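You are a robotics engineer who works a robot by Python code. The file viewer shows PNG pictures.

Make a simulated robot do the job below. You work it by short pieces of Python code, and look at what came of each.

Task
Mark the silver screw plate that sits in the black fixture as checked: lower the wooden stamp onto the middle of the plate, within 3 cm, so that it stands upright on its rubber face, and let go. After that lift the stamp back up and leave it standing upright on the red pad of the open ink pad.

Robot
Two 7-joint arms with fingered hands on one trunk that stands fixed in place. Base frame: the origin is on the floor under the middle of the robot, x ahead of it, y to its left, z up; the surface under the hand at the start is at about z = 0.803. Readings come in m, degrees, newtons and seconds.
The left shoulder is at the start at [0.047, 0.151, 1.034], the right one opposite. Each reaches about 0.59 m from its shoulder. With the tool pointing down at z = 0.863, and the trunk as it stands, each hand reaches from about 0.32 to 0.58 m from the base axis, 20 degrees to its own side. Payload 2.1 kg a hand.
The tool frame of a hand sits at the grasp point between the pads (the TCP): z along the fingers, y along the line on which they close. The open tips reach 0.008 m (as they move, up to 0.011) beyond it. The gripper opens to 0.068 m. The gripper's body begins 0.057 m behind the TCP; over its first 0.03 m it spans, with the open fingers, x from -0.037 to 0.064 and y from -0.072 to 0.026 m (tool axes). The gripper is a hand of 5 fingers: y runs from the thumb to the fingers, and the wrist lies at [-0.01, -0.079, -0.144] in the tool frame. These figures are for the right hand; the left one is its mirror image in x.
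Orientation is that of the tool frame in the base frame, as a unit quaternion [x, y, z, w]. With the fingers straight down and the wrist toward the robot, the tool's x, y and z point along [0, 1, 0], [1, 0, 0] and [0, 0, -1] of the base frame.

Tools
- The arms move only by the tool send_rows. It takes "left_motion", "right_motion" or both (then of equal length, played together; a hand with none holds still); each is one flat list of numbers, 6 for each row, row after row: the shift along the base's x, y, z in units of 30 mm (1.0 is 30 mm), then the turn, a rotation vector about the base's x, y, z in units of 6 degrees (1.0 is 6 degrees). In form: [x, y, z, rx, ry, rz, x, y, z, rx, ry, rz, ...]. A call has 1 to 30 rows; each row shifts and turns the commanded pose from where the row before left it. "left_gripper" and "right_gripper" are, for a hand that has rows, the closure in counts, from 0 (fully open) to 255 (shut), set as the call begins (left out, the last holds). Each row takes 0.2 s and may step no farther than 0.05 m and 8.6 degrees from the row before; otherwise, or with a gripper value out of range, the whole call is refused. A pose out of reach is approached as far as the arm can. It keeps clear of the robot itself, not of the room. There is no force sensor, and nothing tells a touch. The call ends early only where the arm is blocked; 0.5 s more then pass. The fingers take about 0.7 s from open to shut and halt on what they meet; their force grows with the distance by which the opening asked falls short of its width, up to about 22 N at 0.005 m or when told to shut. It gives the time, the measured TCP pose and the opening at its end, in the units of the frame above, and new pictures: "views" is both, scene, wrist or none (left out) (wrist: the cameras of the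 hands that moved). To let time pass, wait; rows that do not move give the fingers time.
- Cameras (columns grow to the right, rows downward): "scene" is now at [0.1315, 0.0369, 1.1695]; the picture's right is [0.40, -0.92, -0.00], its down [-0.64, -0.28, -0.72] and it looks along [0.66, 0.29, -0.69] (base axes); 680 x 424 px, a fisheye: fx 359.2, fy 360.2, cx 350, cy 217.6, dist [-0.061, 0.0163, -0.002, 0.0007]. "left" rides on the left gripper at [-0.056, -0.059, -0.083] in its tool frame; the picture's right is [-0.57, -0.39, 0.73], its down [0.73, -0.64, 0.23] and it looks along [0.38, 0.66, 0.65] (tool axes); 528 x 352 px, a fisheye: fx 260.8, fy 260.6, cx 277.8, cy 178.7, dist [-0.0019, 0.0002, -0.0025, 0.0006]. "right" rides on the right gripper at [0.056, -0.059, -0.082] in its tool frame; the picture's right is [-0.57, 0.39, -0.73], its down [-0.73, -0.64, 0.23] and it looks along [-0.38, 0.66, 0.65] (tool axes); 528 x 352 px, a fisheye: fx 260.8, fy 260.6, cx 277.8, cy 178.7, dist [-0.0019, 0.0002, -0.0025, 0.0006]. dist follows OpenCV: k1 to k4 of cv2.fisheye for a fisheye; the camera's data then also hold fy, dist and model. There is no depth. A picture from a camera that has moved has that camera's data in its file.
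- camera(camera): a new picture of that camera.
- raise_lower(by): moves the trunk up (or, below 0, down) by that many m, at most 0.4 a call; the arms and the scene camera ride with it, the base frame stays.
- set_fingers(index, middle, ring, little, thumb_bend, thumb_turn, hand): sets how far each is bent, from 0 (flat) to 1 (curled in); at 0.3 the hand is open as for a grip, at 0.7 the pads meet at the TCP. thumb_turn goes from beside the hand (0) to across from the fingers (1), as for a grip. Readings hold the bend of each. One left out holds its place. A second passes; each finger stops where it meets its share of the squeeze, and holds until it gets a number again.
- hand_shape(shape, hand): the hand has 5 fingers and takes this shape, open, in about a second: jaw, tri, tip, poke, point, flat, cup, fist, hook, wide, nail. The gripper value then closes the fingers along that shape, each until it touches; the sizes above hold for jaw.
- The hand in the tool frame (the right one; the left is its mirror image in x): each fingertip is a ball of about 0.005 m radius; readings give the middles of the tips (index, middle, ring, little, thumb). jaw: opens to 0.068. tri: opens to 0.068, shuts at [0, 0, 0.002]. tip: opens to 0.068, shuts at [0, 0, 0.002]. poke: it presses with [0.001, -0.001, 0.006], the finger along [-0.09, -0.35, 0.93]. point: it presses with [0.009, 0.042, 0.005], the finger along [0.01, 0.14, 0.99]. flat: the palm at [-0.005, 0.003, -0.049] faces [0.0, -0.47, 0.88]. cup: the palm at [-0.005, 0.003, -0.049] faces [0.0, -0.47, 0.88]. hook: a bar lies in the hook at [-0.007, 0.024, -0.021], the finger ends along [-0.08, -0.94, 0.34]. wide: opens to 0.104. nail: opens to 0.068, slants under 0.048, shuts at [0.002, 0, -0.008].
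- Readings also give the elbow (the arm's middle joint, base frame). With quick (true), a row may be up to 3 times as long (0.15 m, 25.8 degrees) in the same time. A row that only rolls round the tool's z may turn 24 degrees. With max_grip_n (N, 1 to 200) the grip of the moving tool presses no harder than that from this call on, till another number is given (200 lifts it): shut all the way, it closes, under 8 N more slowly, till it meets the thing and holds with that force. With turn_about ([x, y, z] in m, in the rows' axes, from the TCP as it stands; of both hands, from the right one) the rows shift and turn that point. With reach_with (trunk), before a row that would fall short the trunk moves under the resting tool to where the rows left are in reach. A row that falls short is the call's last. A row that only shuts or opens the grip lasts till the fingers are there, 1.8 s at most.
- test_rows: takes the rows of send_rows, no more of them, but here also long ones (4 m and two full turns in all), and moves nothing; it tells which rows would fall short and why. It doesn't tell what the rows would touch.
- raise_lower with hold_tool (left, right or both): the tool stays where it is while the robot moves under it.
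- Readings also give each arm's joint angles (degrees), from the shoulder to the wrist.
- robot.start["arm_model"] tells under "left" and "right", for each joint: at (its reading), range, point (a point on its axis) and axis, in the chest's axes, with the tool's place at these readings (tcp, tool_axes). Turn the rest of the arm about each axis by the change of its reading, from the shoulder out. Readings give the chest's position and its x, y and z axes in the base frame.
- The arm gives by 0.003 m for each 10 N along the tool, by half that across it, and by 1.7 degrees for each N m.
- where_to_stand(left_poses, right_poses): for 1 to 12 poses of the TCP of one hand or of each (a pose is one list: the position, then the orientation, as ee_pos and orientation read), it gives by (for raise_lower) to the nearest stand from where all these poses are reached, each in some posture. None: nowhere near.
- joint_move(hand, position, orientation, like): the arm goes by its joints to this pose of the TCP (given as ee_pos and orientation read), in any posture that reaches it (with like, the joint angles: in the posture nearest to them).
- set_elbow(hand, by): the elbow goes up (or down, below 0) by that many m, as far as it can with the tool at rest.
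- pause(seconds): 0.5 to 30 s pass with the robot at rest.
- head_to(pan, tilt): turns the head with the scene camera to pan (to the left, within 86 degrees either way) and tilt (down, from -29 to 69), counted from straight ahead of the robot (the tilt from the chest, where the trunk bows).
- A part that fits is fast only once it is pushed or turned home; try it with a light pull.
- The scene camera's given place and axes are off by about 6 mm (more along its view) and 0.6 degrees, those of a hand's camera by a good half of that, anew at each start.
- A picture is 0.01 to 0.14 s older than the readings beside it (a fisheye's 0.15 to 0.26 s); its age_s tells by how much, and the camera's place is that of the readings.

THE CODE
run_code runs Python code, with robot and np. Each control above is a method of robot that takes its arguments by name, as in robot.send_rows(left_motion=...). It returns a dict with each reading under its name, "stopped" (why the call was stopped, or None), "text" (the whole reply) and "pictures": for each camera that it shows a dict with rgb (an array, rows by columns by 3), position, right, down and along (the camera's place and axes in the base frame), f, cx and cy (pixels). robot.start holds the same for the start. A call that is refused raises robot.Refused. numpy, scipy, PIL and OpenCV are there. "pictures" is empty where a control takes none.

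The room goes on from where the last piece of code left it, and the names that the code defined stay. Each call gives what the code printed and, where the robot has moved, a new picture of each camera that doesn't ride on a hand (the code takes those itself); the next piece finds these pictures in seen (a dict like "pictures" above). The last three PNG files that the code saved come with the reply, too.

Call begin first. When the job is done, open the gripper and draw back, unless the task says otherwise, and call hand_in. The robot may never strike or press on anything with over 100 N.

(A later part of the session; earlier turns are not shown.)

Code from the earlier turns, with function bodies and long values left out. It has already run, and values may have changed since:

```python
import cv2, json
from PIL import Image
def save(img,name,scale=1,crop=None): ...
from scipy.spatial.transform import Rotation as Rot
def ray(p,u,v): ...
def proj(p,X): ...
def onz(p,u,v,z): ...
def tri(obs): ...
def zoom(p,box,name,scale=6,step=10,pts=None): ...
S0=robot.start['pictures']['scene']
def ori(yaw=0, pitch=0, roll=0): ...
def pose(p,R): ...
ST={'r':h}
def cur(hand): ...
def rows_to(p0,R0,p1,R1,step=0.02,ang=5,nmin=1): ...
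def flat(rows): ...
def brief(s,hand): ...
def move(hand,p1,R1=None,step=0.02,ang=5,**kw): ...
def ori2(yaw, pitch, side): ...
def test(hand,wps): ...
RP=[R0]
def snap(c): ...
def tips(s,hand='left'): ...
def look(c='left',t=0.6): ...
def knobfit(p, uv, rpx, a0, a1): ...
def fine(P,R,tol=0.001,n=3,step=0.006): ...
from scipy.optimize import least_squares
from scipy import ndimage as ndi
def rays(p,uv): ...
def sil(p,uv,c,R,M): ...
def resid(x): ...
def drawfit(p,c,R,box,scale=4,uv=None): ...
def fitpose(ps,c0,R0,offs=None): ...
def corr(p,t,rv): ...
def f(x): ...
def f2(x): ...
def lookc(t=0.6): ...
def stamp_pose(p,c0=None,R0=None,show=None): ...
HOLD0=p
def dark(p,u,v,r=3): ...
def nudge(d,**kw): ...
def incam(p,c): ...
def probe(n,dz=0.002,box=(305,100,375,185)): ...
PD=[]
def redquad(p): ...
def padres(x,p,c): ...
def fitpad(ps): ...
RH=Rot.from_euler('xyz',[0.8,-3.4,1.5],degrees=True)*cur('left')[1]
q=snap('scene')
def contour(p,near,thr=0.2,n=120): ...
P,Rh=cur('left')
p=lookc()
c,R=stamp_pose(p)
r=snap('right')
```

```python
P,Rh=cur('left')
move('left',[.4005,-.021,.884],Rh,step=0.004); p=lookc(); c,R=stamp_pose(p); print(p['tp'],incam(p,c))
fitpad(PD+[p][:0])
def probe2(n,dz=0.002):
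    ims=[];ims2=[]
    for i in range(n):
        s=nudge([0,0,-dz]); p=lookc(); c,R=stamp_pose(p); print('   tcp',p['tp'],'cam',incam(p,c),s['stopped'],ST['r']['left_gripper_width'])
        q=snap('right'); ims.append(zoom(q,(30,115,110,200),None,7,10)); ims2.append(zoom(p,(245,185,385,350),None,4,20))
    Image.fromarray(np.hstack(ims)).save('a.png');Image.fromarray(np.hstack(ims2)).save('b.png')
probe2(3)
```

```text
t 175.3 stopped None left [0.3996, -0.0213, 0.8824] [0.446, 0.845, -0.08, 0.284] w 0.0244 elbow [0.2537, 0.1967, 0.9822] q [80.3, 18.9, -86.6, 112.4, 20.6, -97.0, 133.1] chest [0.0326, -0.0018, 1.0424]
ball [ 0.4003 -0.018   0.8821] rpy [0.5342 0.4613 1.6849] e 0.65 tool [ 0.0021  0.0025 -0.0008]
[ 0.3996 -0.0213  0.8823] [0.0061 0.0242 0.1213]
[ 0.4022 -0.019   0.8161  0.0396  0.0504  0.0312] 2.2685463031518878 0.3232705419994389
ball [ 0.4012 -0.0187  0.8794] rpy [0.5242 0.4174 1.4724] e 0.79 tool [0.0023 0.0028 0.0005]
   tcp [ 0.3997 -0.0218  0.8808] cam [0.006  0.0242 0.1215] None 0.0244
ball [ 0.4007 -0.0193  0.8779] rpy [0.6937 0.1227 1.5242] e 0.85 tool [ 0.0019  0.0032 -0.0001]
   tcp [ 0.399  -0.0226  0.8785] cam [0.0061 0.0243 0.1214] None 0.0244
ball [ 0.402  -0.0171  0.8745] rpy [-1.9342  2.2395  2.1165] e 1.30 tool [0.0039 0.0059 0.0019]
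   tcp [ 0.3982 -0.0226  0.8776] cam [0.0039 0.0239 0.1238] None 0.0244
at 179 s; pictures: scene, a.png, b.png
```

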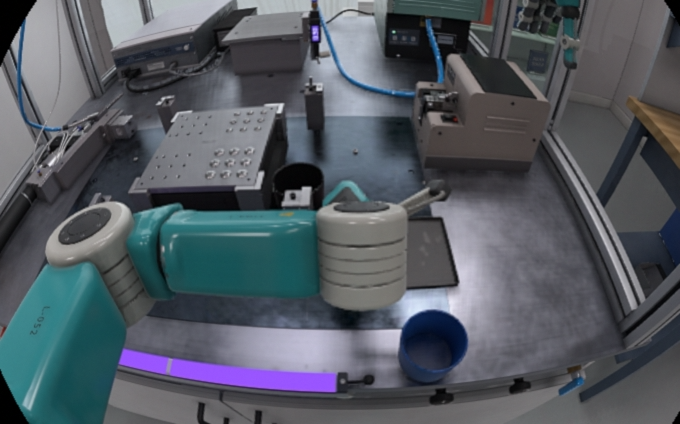

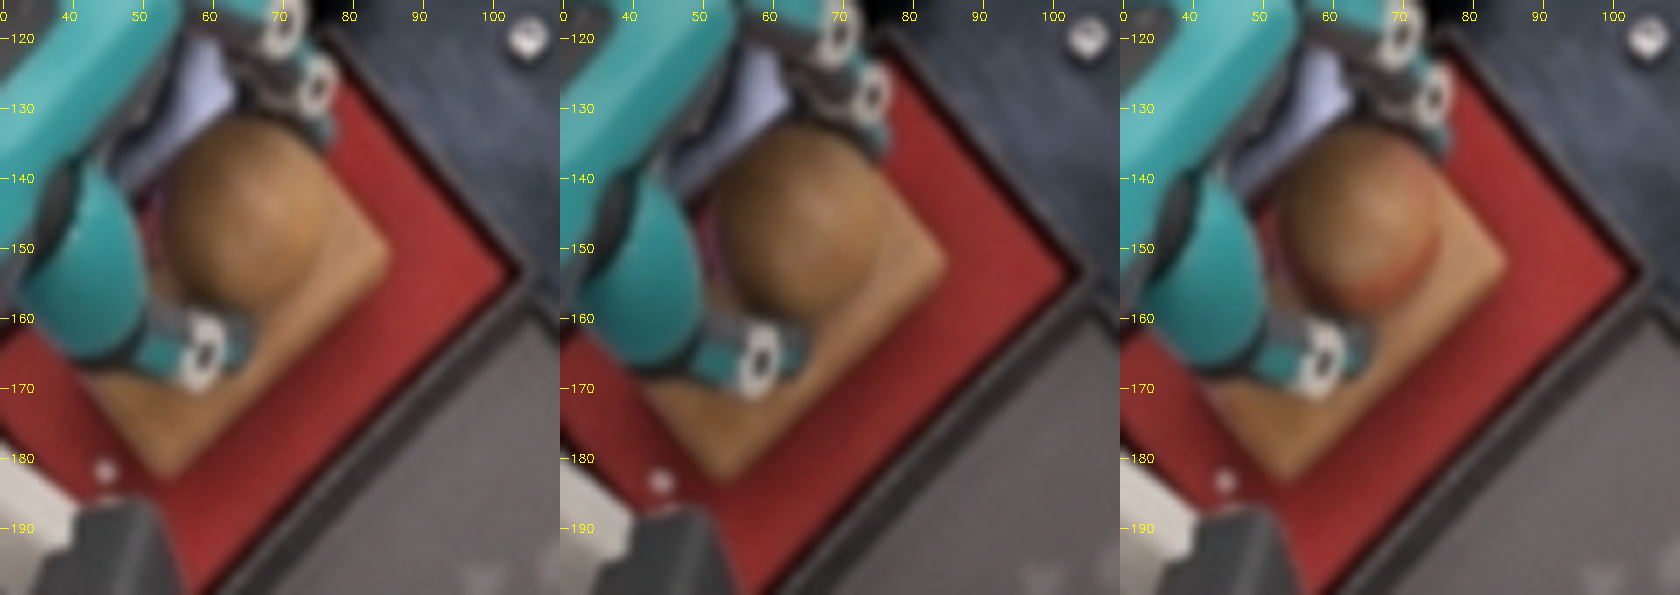

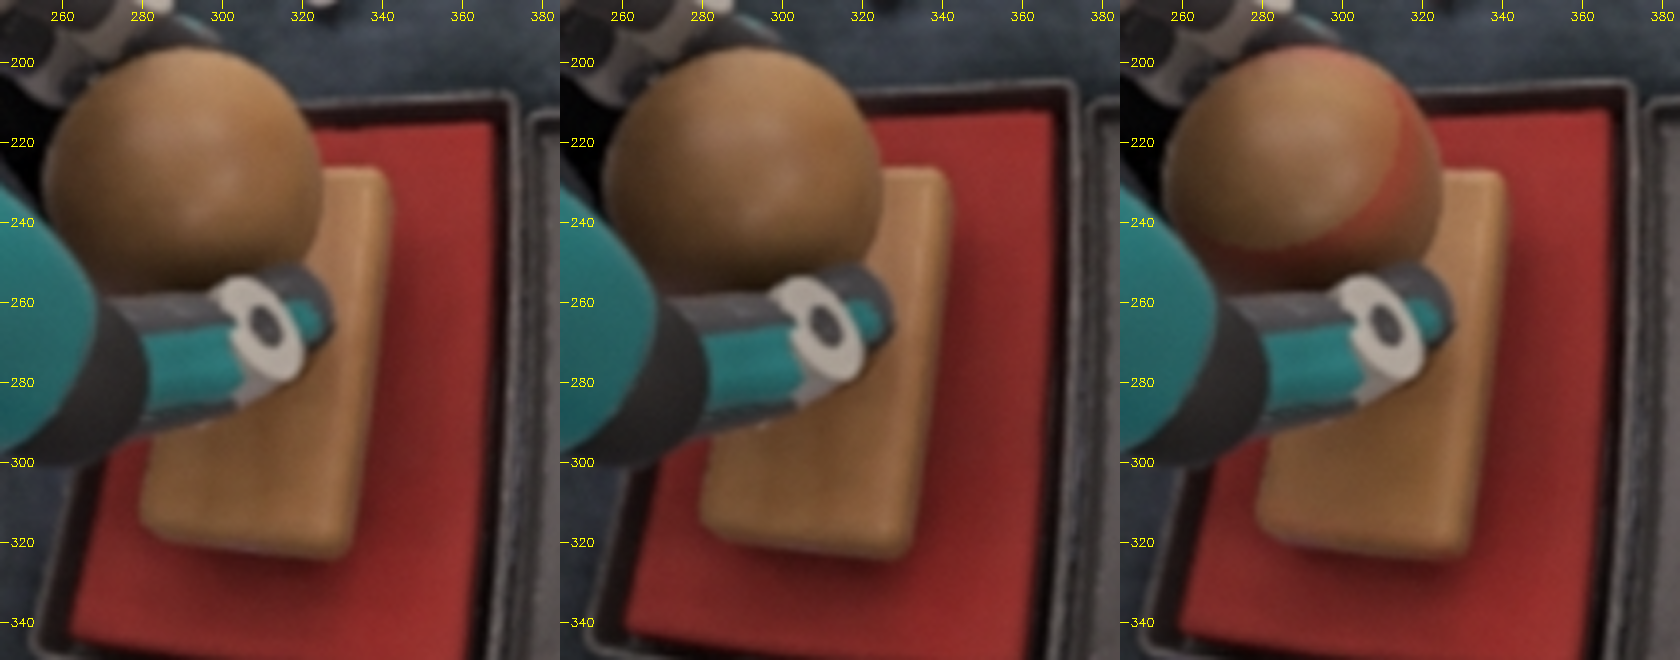

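```python
probe2(2,0.0012)
```

```text
ball [ 0.4023 -0.0153  0.8748] rpy [-3.2462  2.0936  2.1963] e 1.49 tool [0.0023 0.0056 0.0006]
   tcp [ 0.3986 -0.02    0.8759] cam [0.0032 0.0234 0.1244] None 0.025
ball [ 0.4029 -0.0156  0.8746] rpy [-3.2765  2.077   1.4439] e 1.38 tool [0.0033 0.0062 0.0009]
   tcp [ 0.3991 -0.0212  0.8764] cam [0.0031 0.0235 0.1245] None 0.025
at 181 s; pictures: scene, a.png, b.png
```

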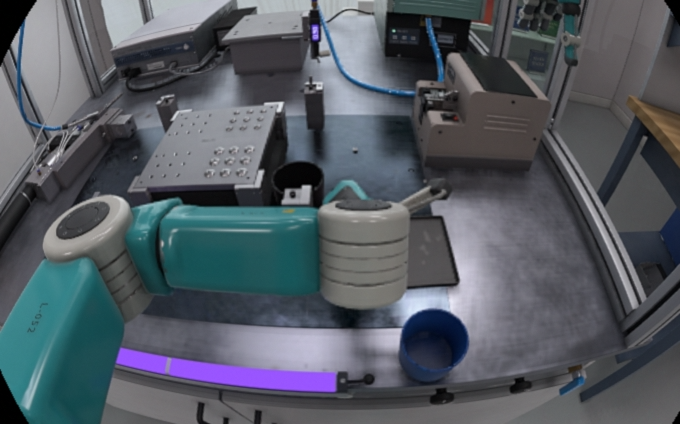

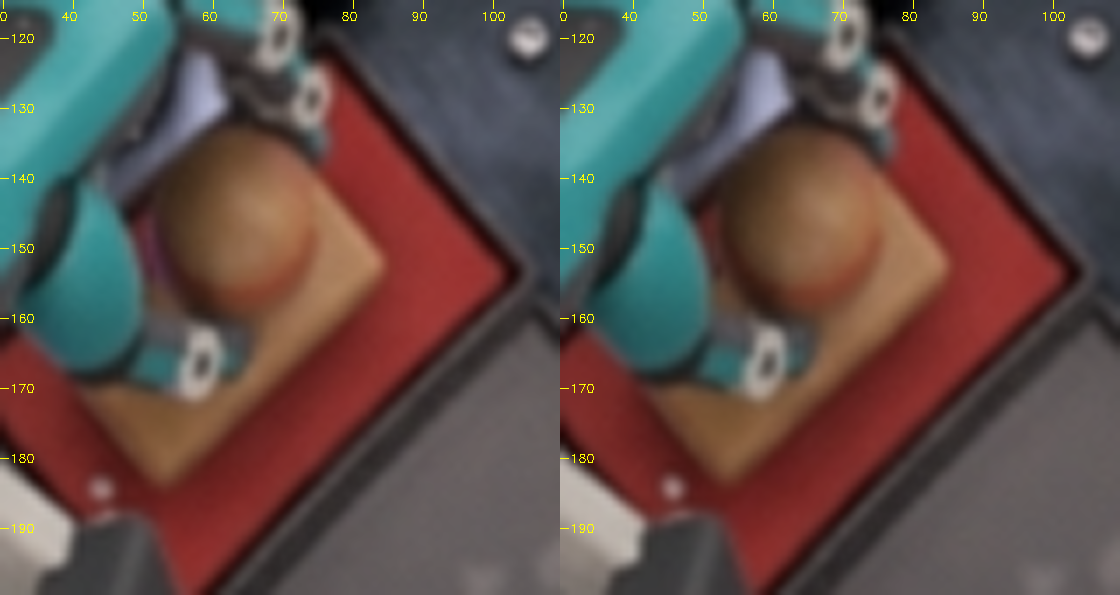

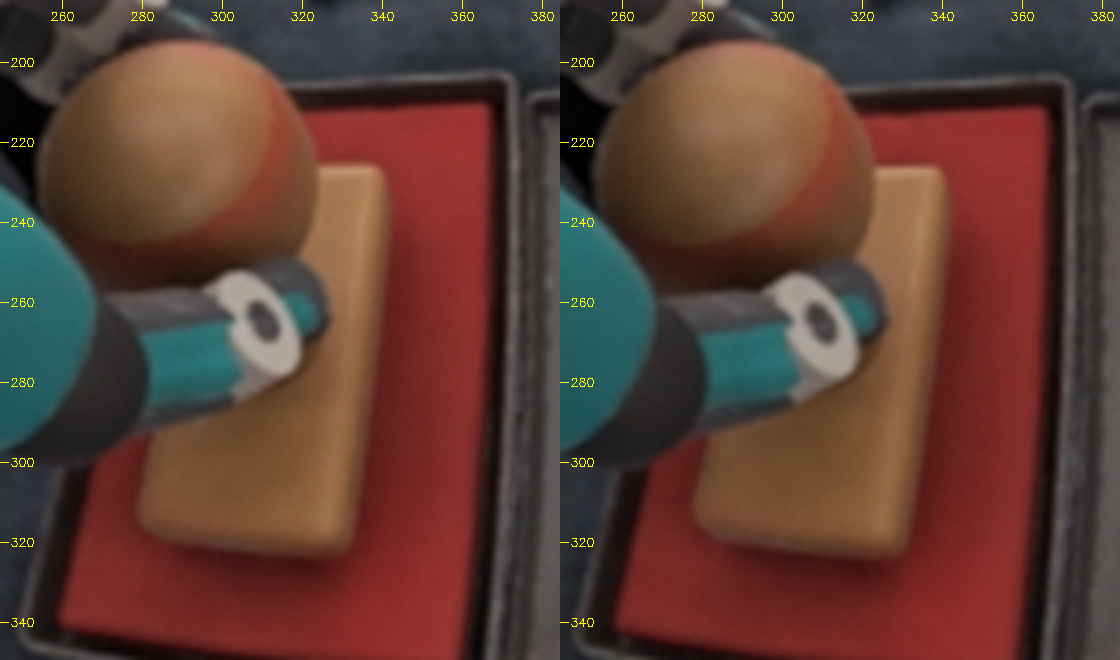

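```python
for g in (150,125,90,20):
    s=robot.send_rows(left_motion=[0]*12,left_gripper=g); ST['r']=s; print(g,s['left_gripper_width'])
p=lookc(); P,Rh=cur('left')
move('left',P+[0,0,0.065],Rh,step=0.007); p=lookc(1.0)
save(p['rgb'],'a.png',2); q=snap('right'); zoom(q,(0,60,180,250),'b.png',5,20)
print(test('left',[([.39,.06,.99],Rh),([.38,.22,1.04],Rh),([.36,.30,1.08],Rh)]).split('\n')[0])
```

```text
150 0.0271
125 0.034
90 0.0423
20 0.0627
t 187.6 stopped None left [0.3994, -0.0221, 0.939] [0.445, 0.846, -0.079, 0.284] w 0.0627 elbow [0.2591, 0.1944, 1.0081] q [88.1, 17.9, -79.3, 114.0, 30.3, -102.8, 129.0] chest [0.0312, -0.0002, 1.0401]
every row is in reach
at 189 s; pictures: scene, a.png, b.png
```

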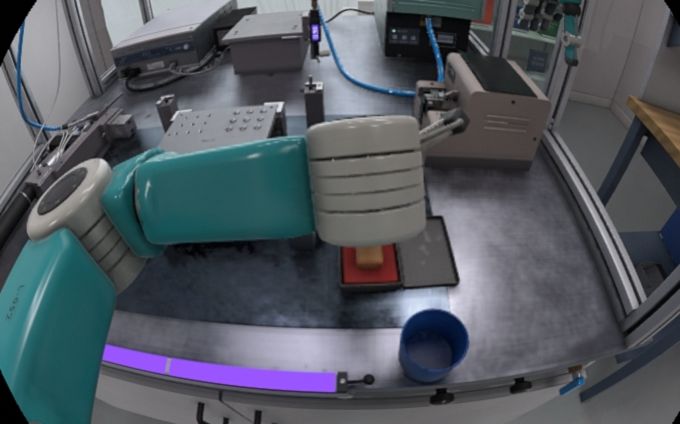

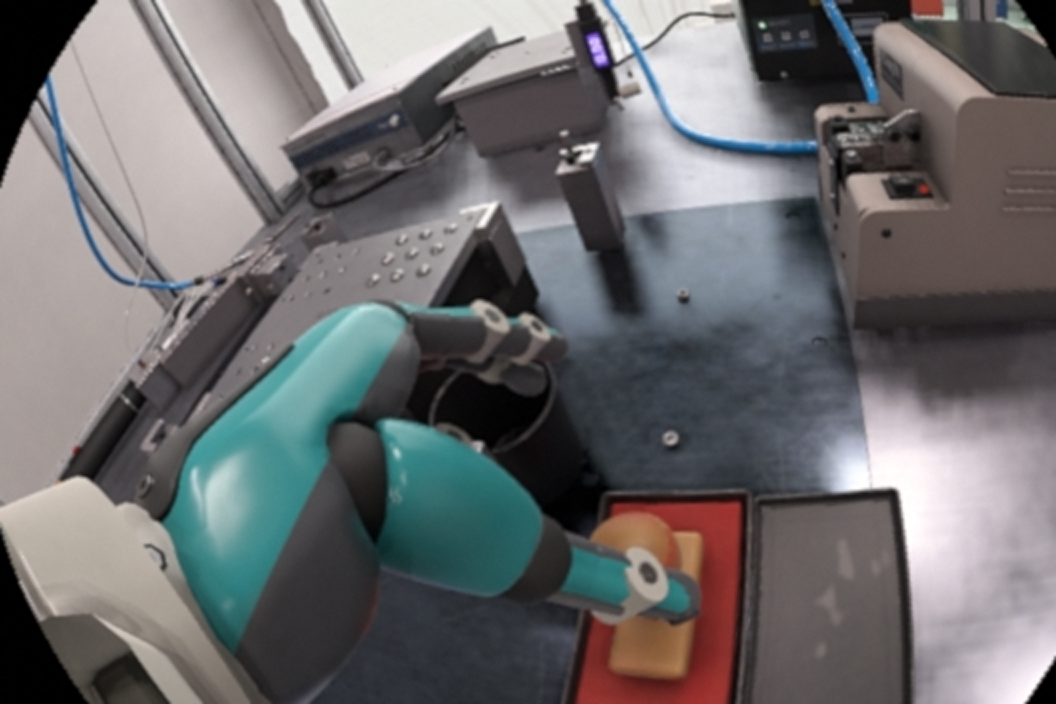

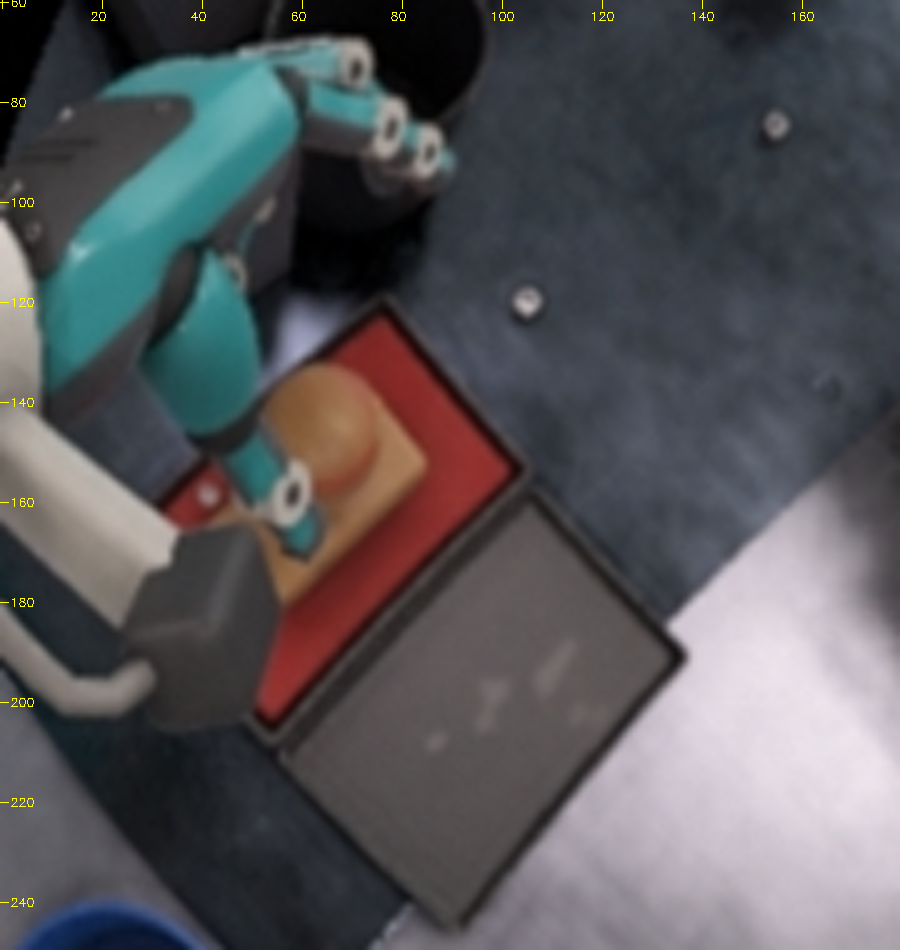

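```python
move('left',[.39,.06,.99],Rh,step=0.012,left_gripper=0); p=lookc(); c,R=stamp_pose(p,np.array([.401,-.02,.876]))
zoom(p,(320,190,528,352),'a.png',5,20)
move('left',[.38,.22,1.04],Rh,step=0.015); look()
move('left',[.36,.32,1.10],Rh,step=0.015); look(t=2)
q=snap('scene'); zoom(q,(290,160,480,310),'b.png',5,20)
s=robot.head_to(pan=23.7,tilt=43.7); ST['r']=s
q=snap('scene'); Image.fromarray(np.vstack([S0['rgb'],q['rgb']])).resize((1020,1272)).save('c.png')
print(s['left_gripper_width'],s['right_gripper_width'])
```

```text
t 190.8 stopped None left [0.3895, 0.0614, 0.9915] [0.446, 0.845, -0.081, 0.283] w 0.0659 elbow [0.2296, 0.2685, 1.0365] q [92.4, 38.7, -68.6, 127.4, 43.1, -101.8, 120.6] chest [0.0315, -0.0008, 1.0422]
ball [ 0.4019 -0.0195  0.8738] rpy [-0.0146  0.0876  1.0365] e 0.36 tool [ 0.0021 -0.0514  0.1335]
t 194.6 stopped None left [0.3799, 0.2202, 1.0397] [0.442, 0.848, -0.079, 0.282] w 0.0659 elbow [0.1189, 0.3598, 1.0482] q [90.3, 75.7, -51.9, 123.5, 65.3, -81.7, 90.6] chest [0.0307, 0.0002, 1.0419]
t 197.2 stopped None left [0.3589, 0.3189, 1.0981] [0.447, 0.844, -0.081, 0.285] w 0.0659 elbow [0.0951, 0.3621, 1.0528] q [96.7, 82.2, -42.2, 100.4, 80.3, -85.6, 60.6] chest [0.031, 0.0005, 1.0385]
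0.0659 0.0676
at 200 s; pictures: scene, a.png, b.png, c.png
```

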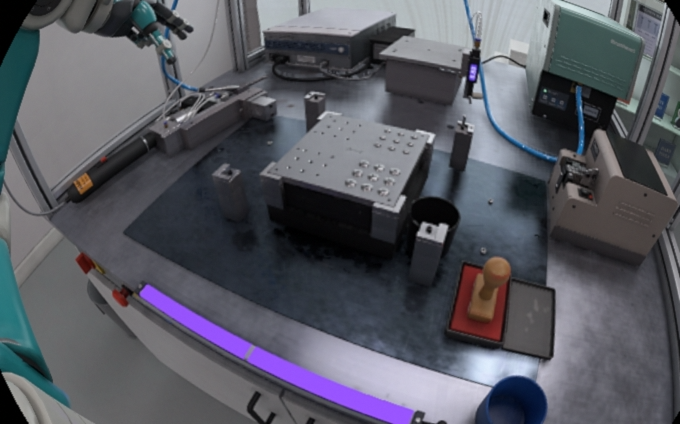

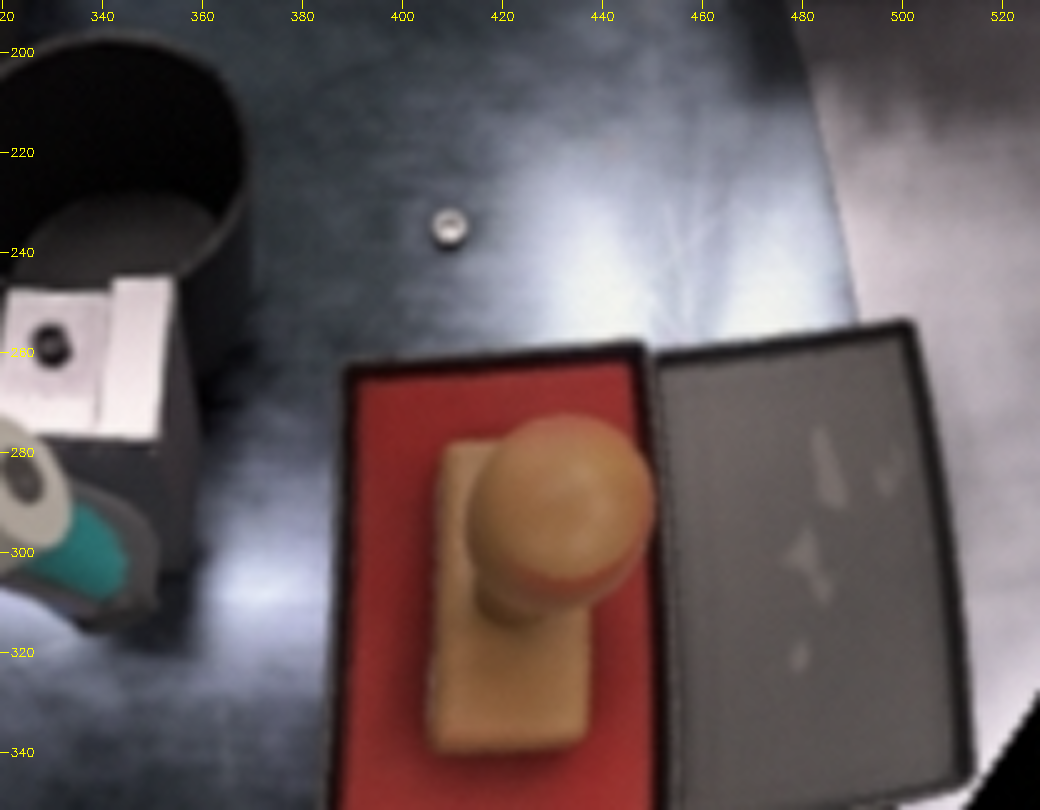

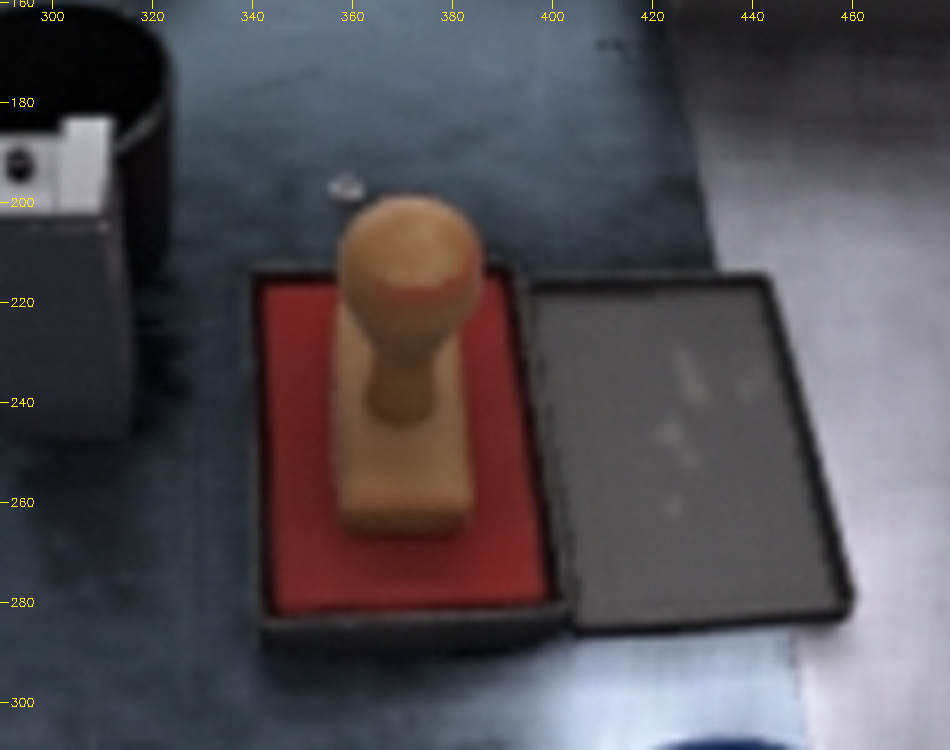

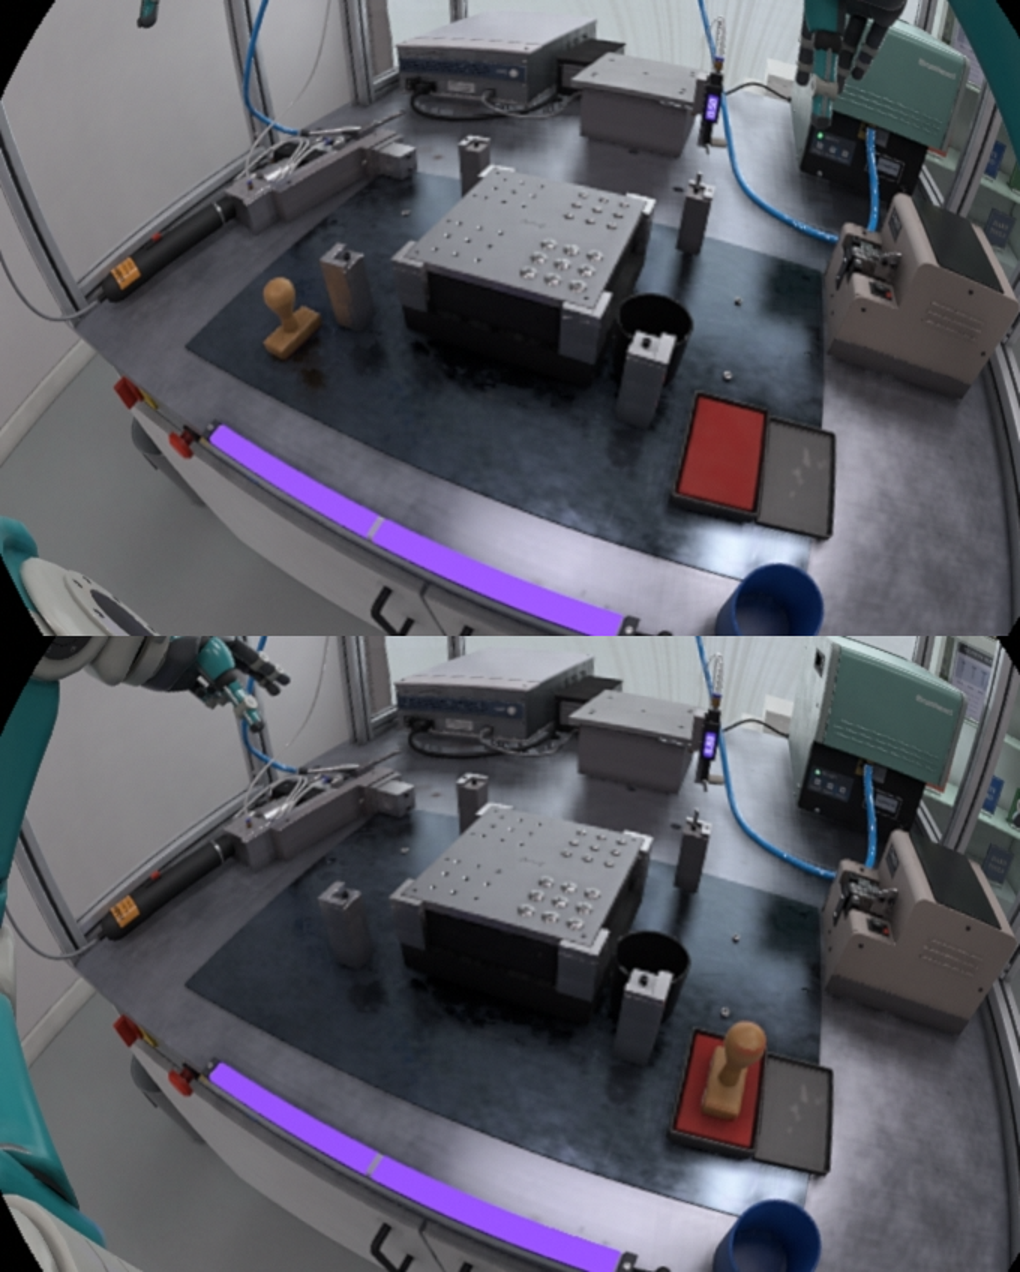

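Request:
hand_in()

```text
Handed in.
```

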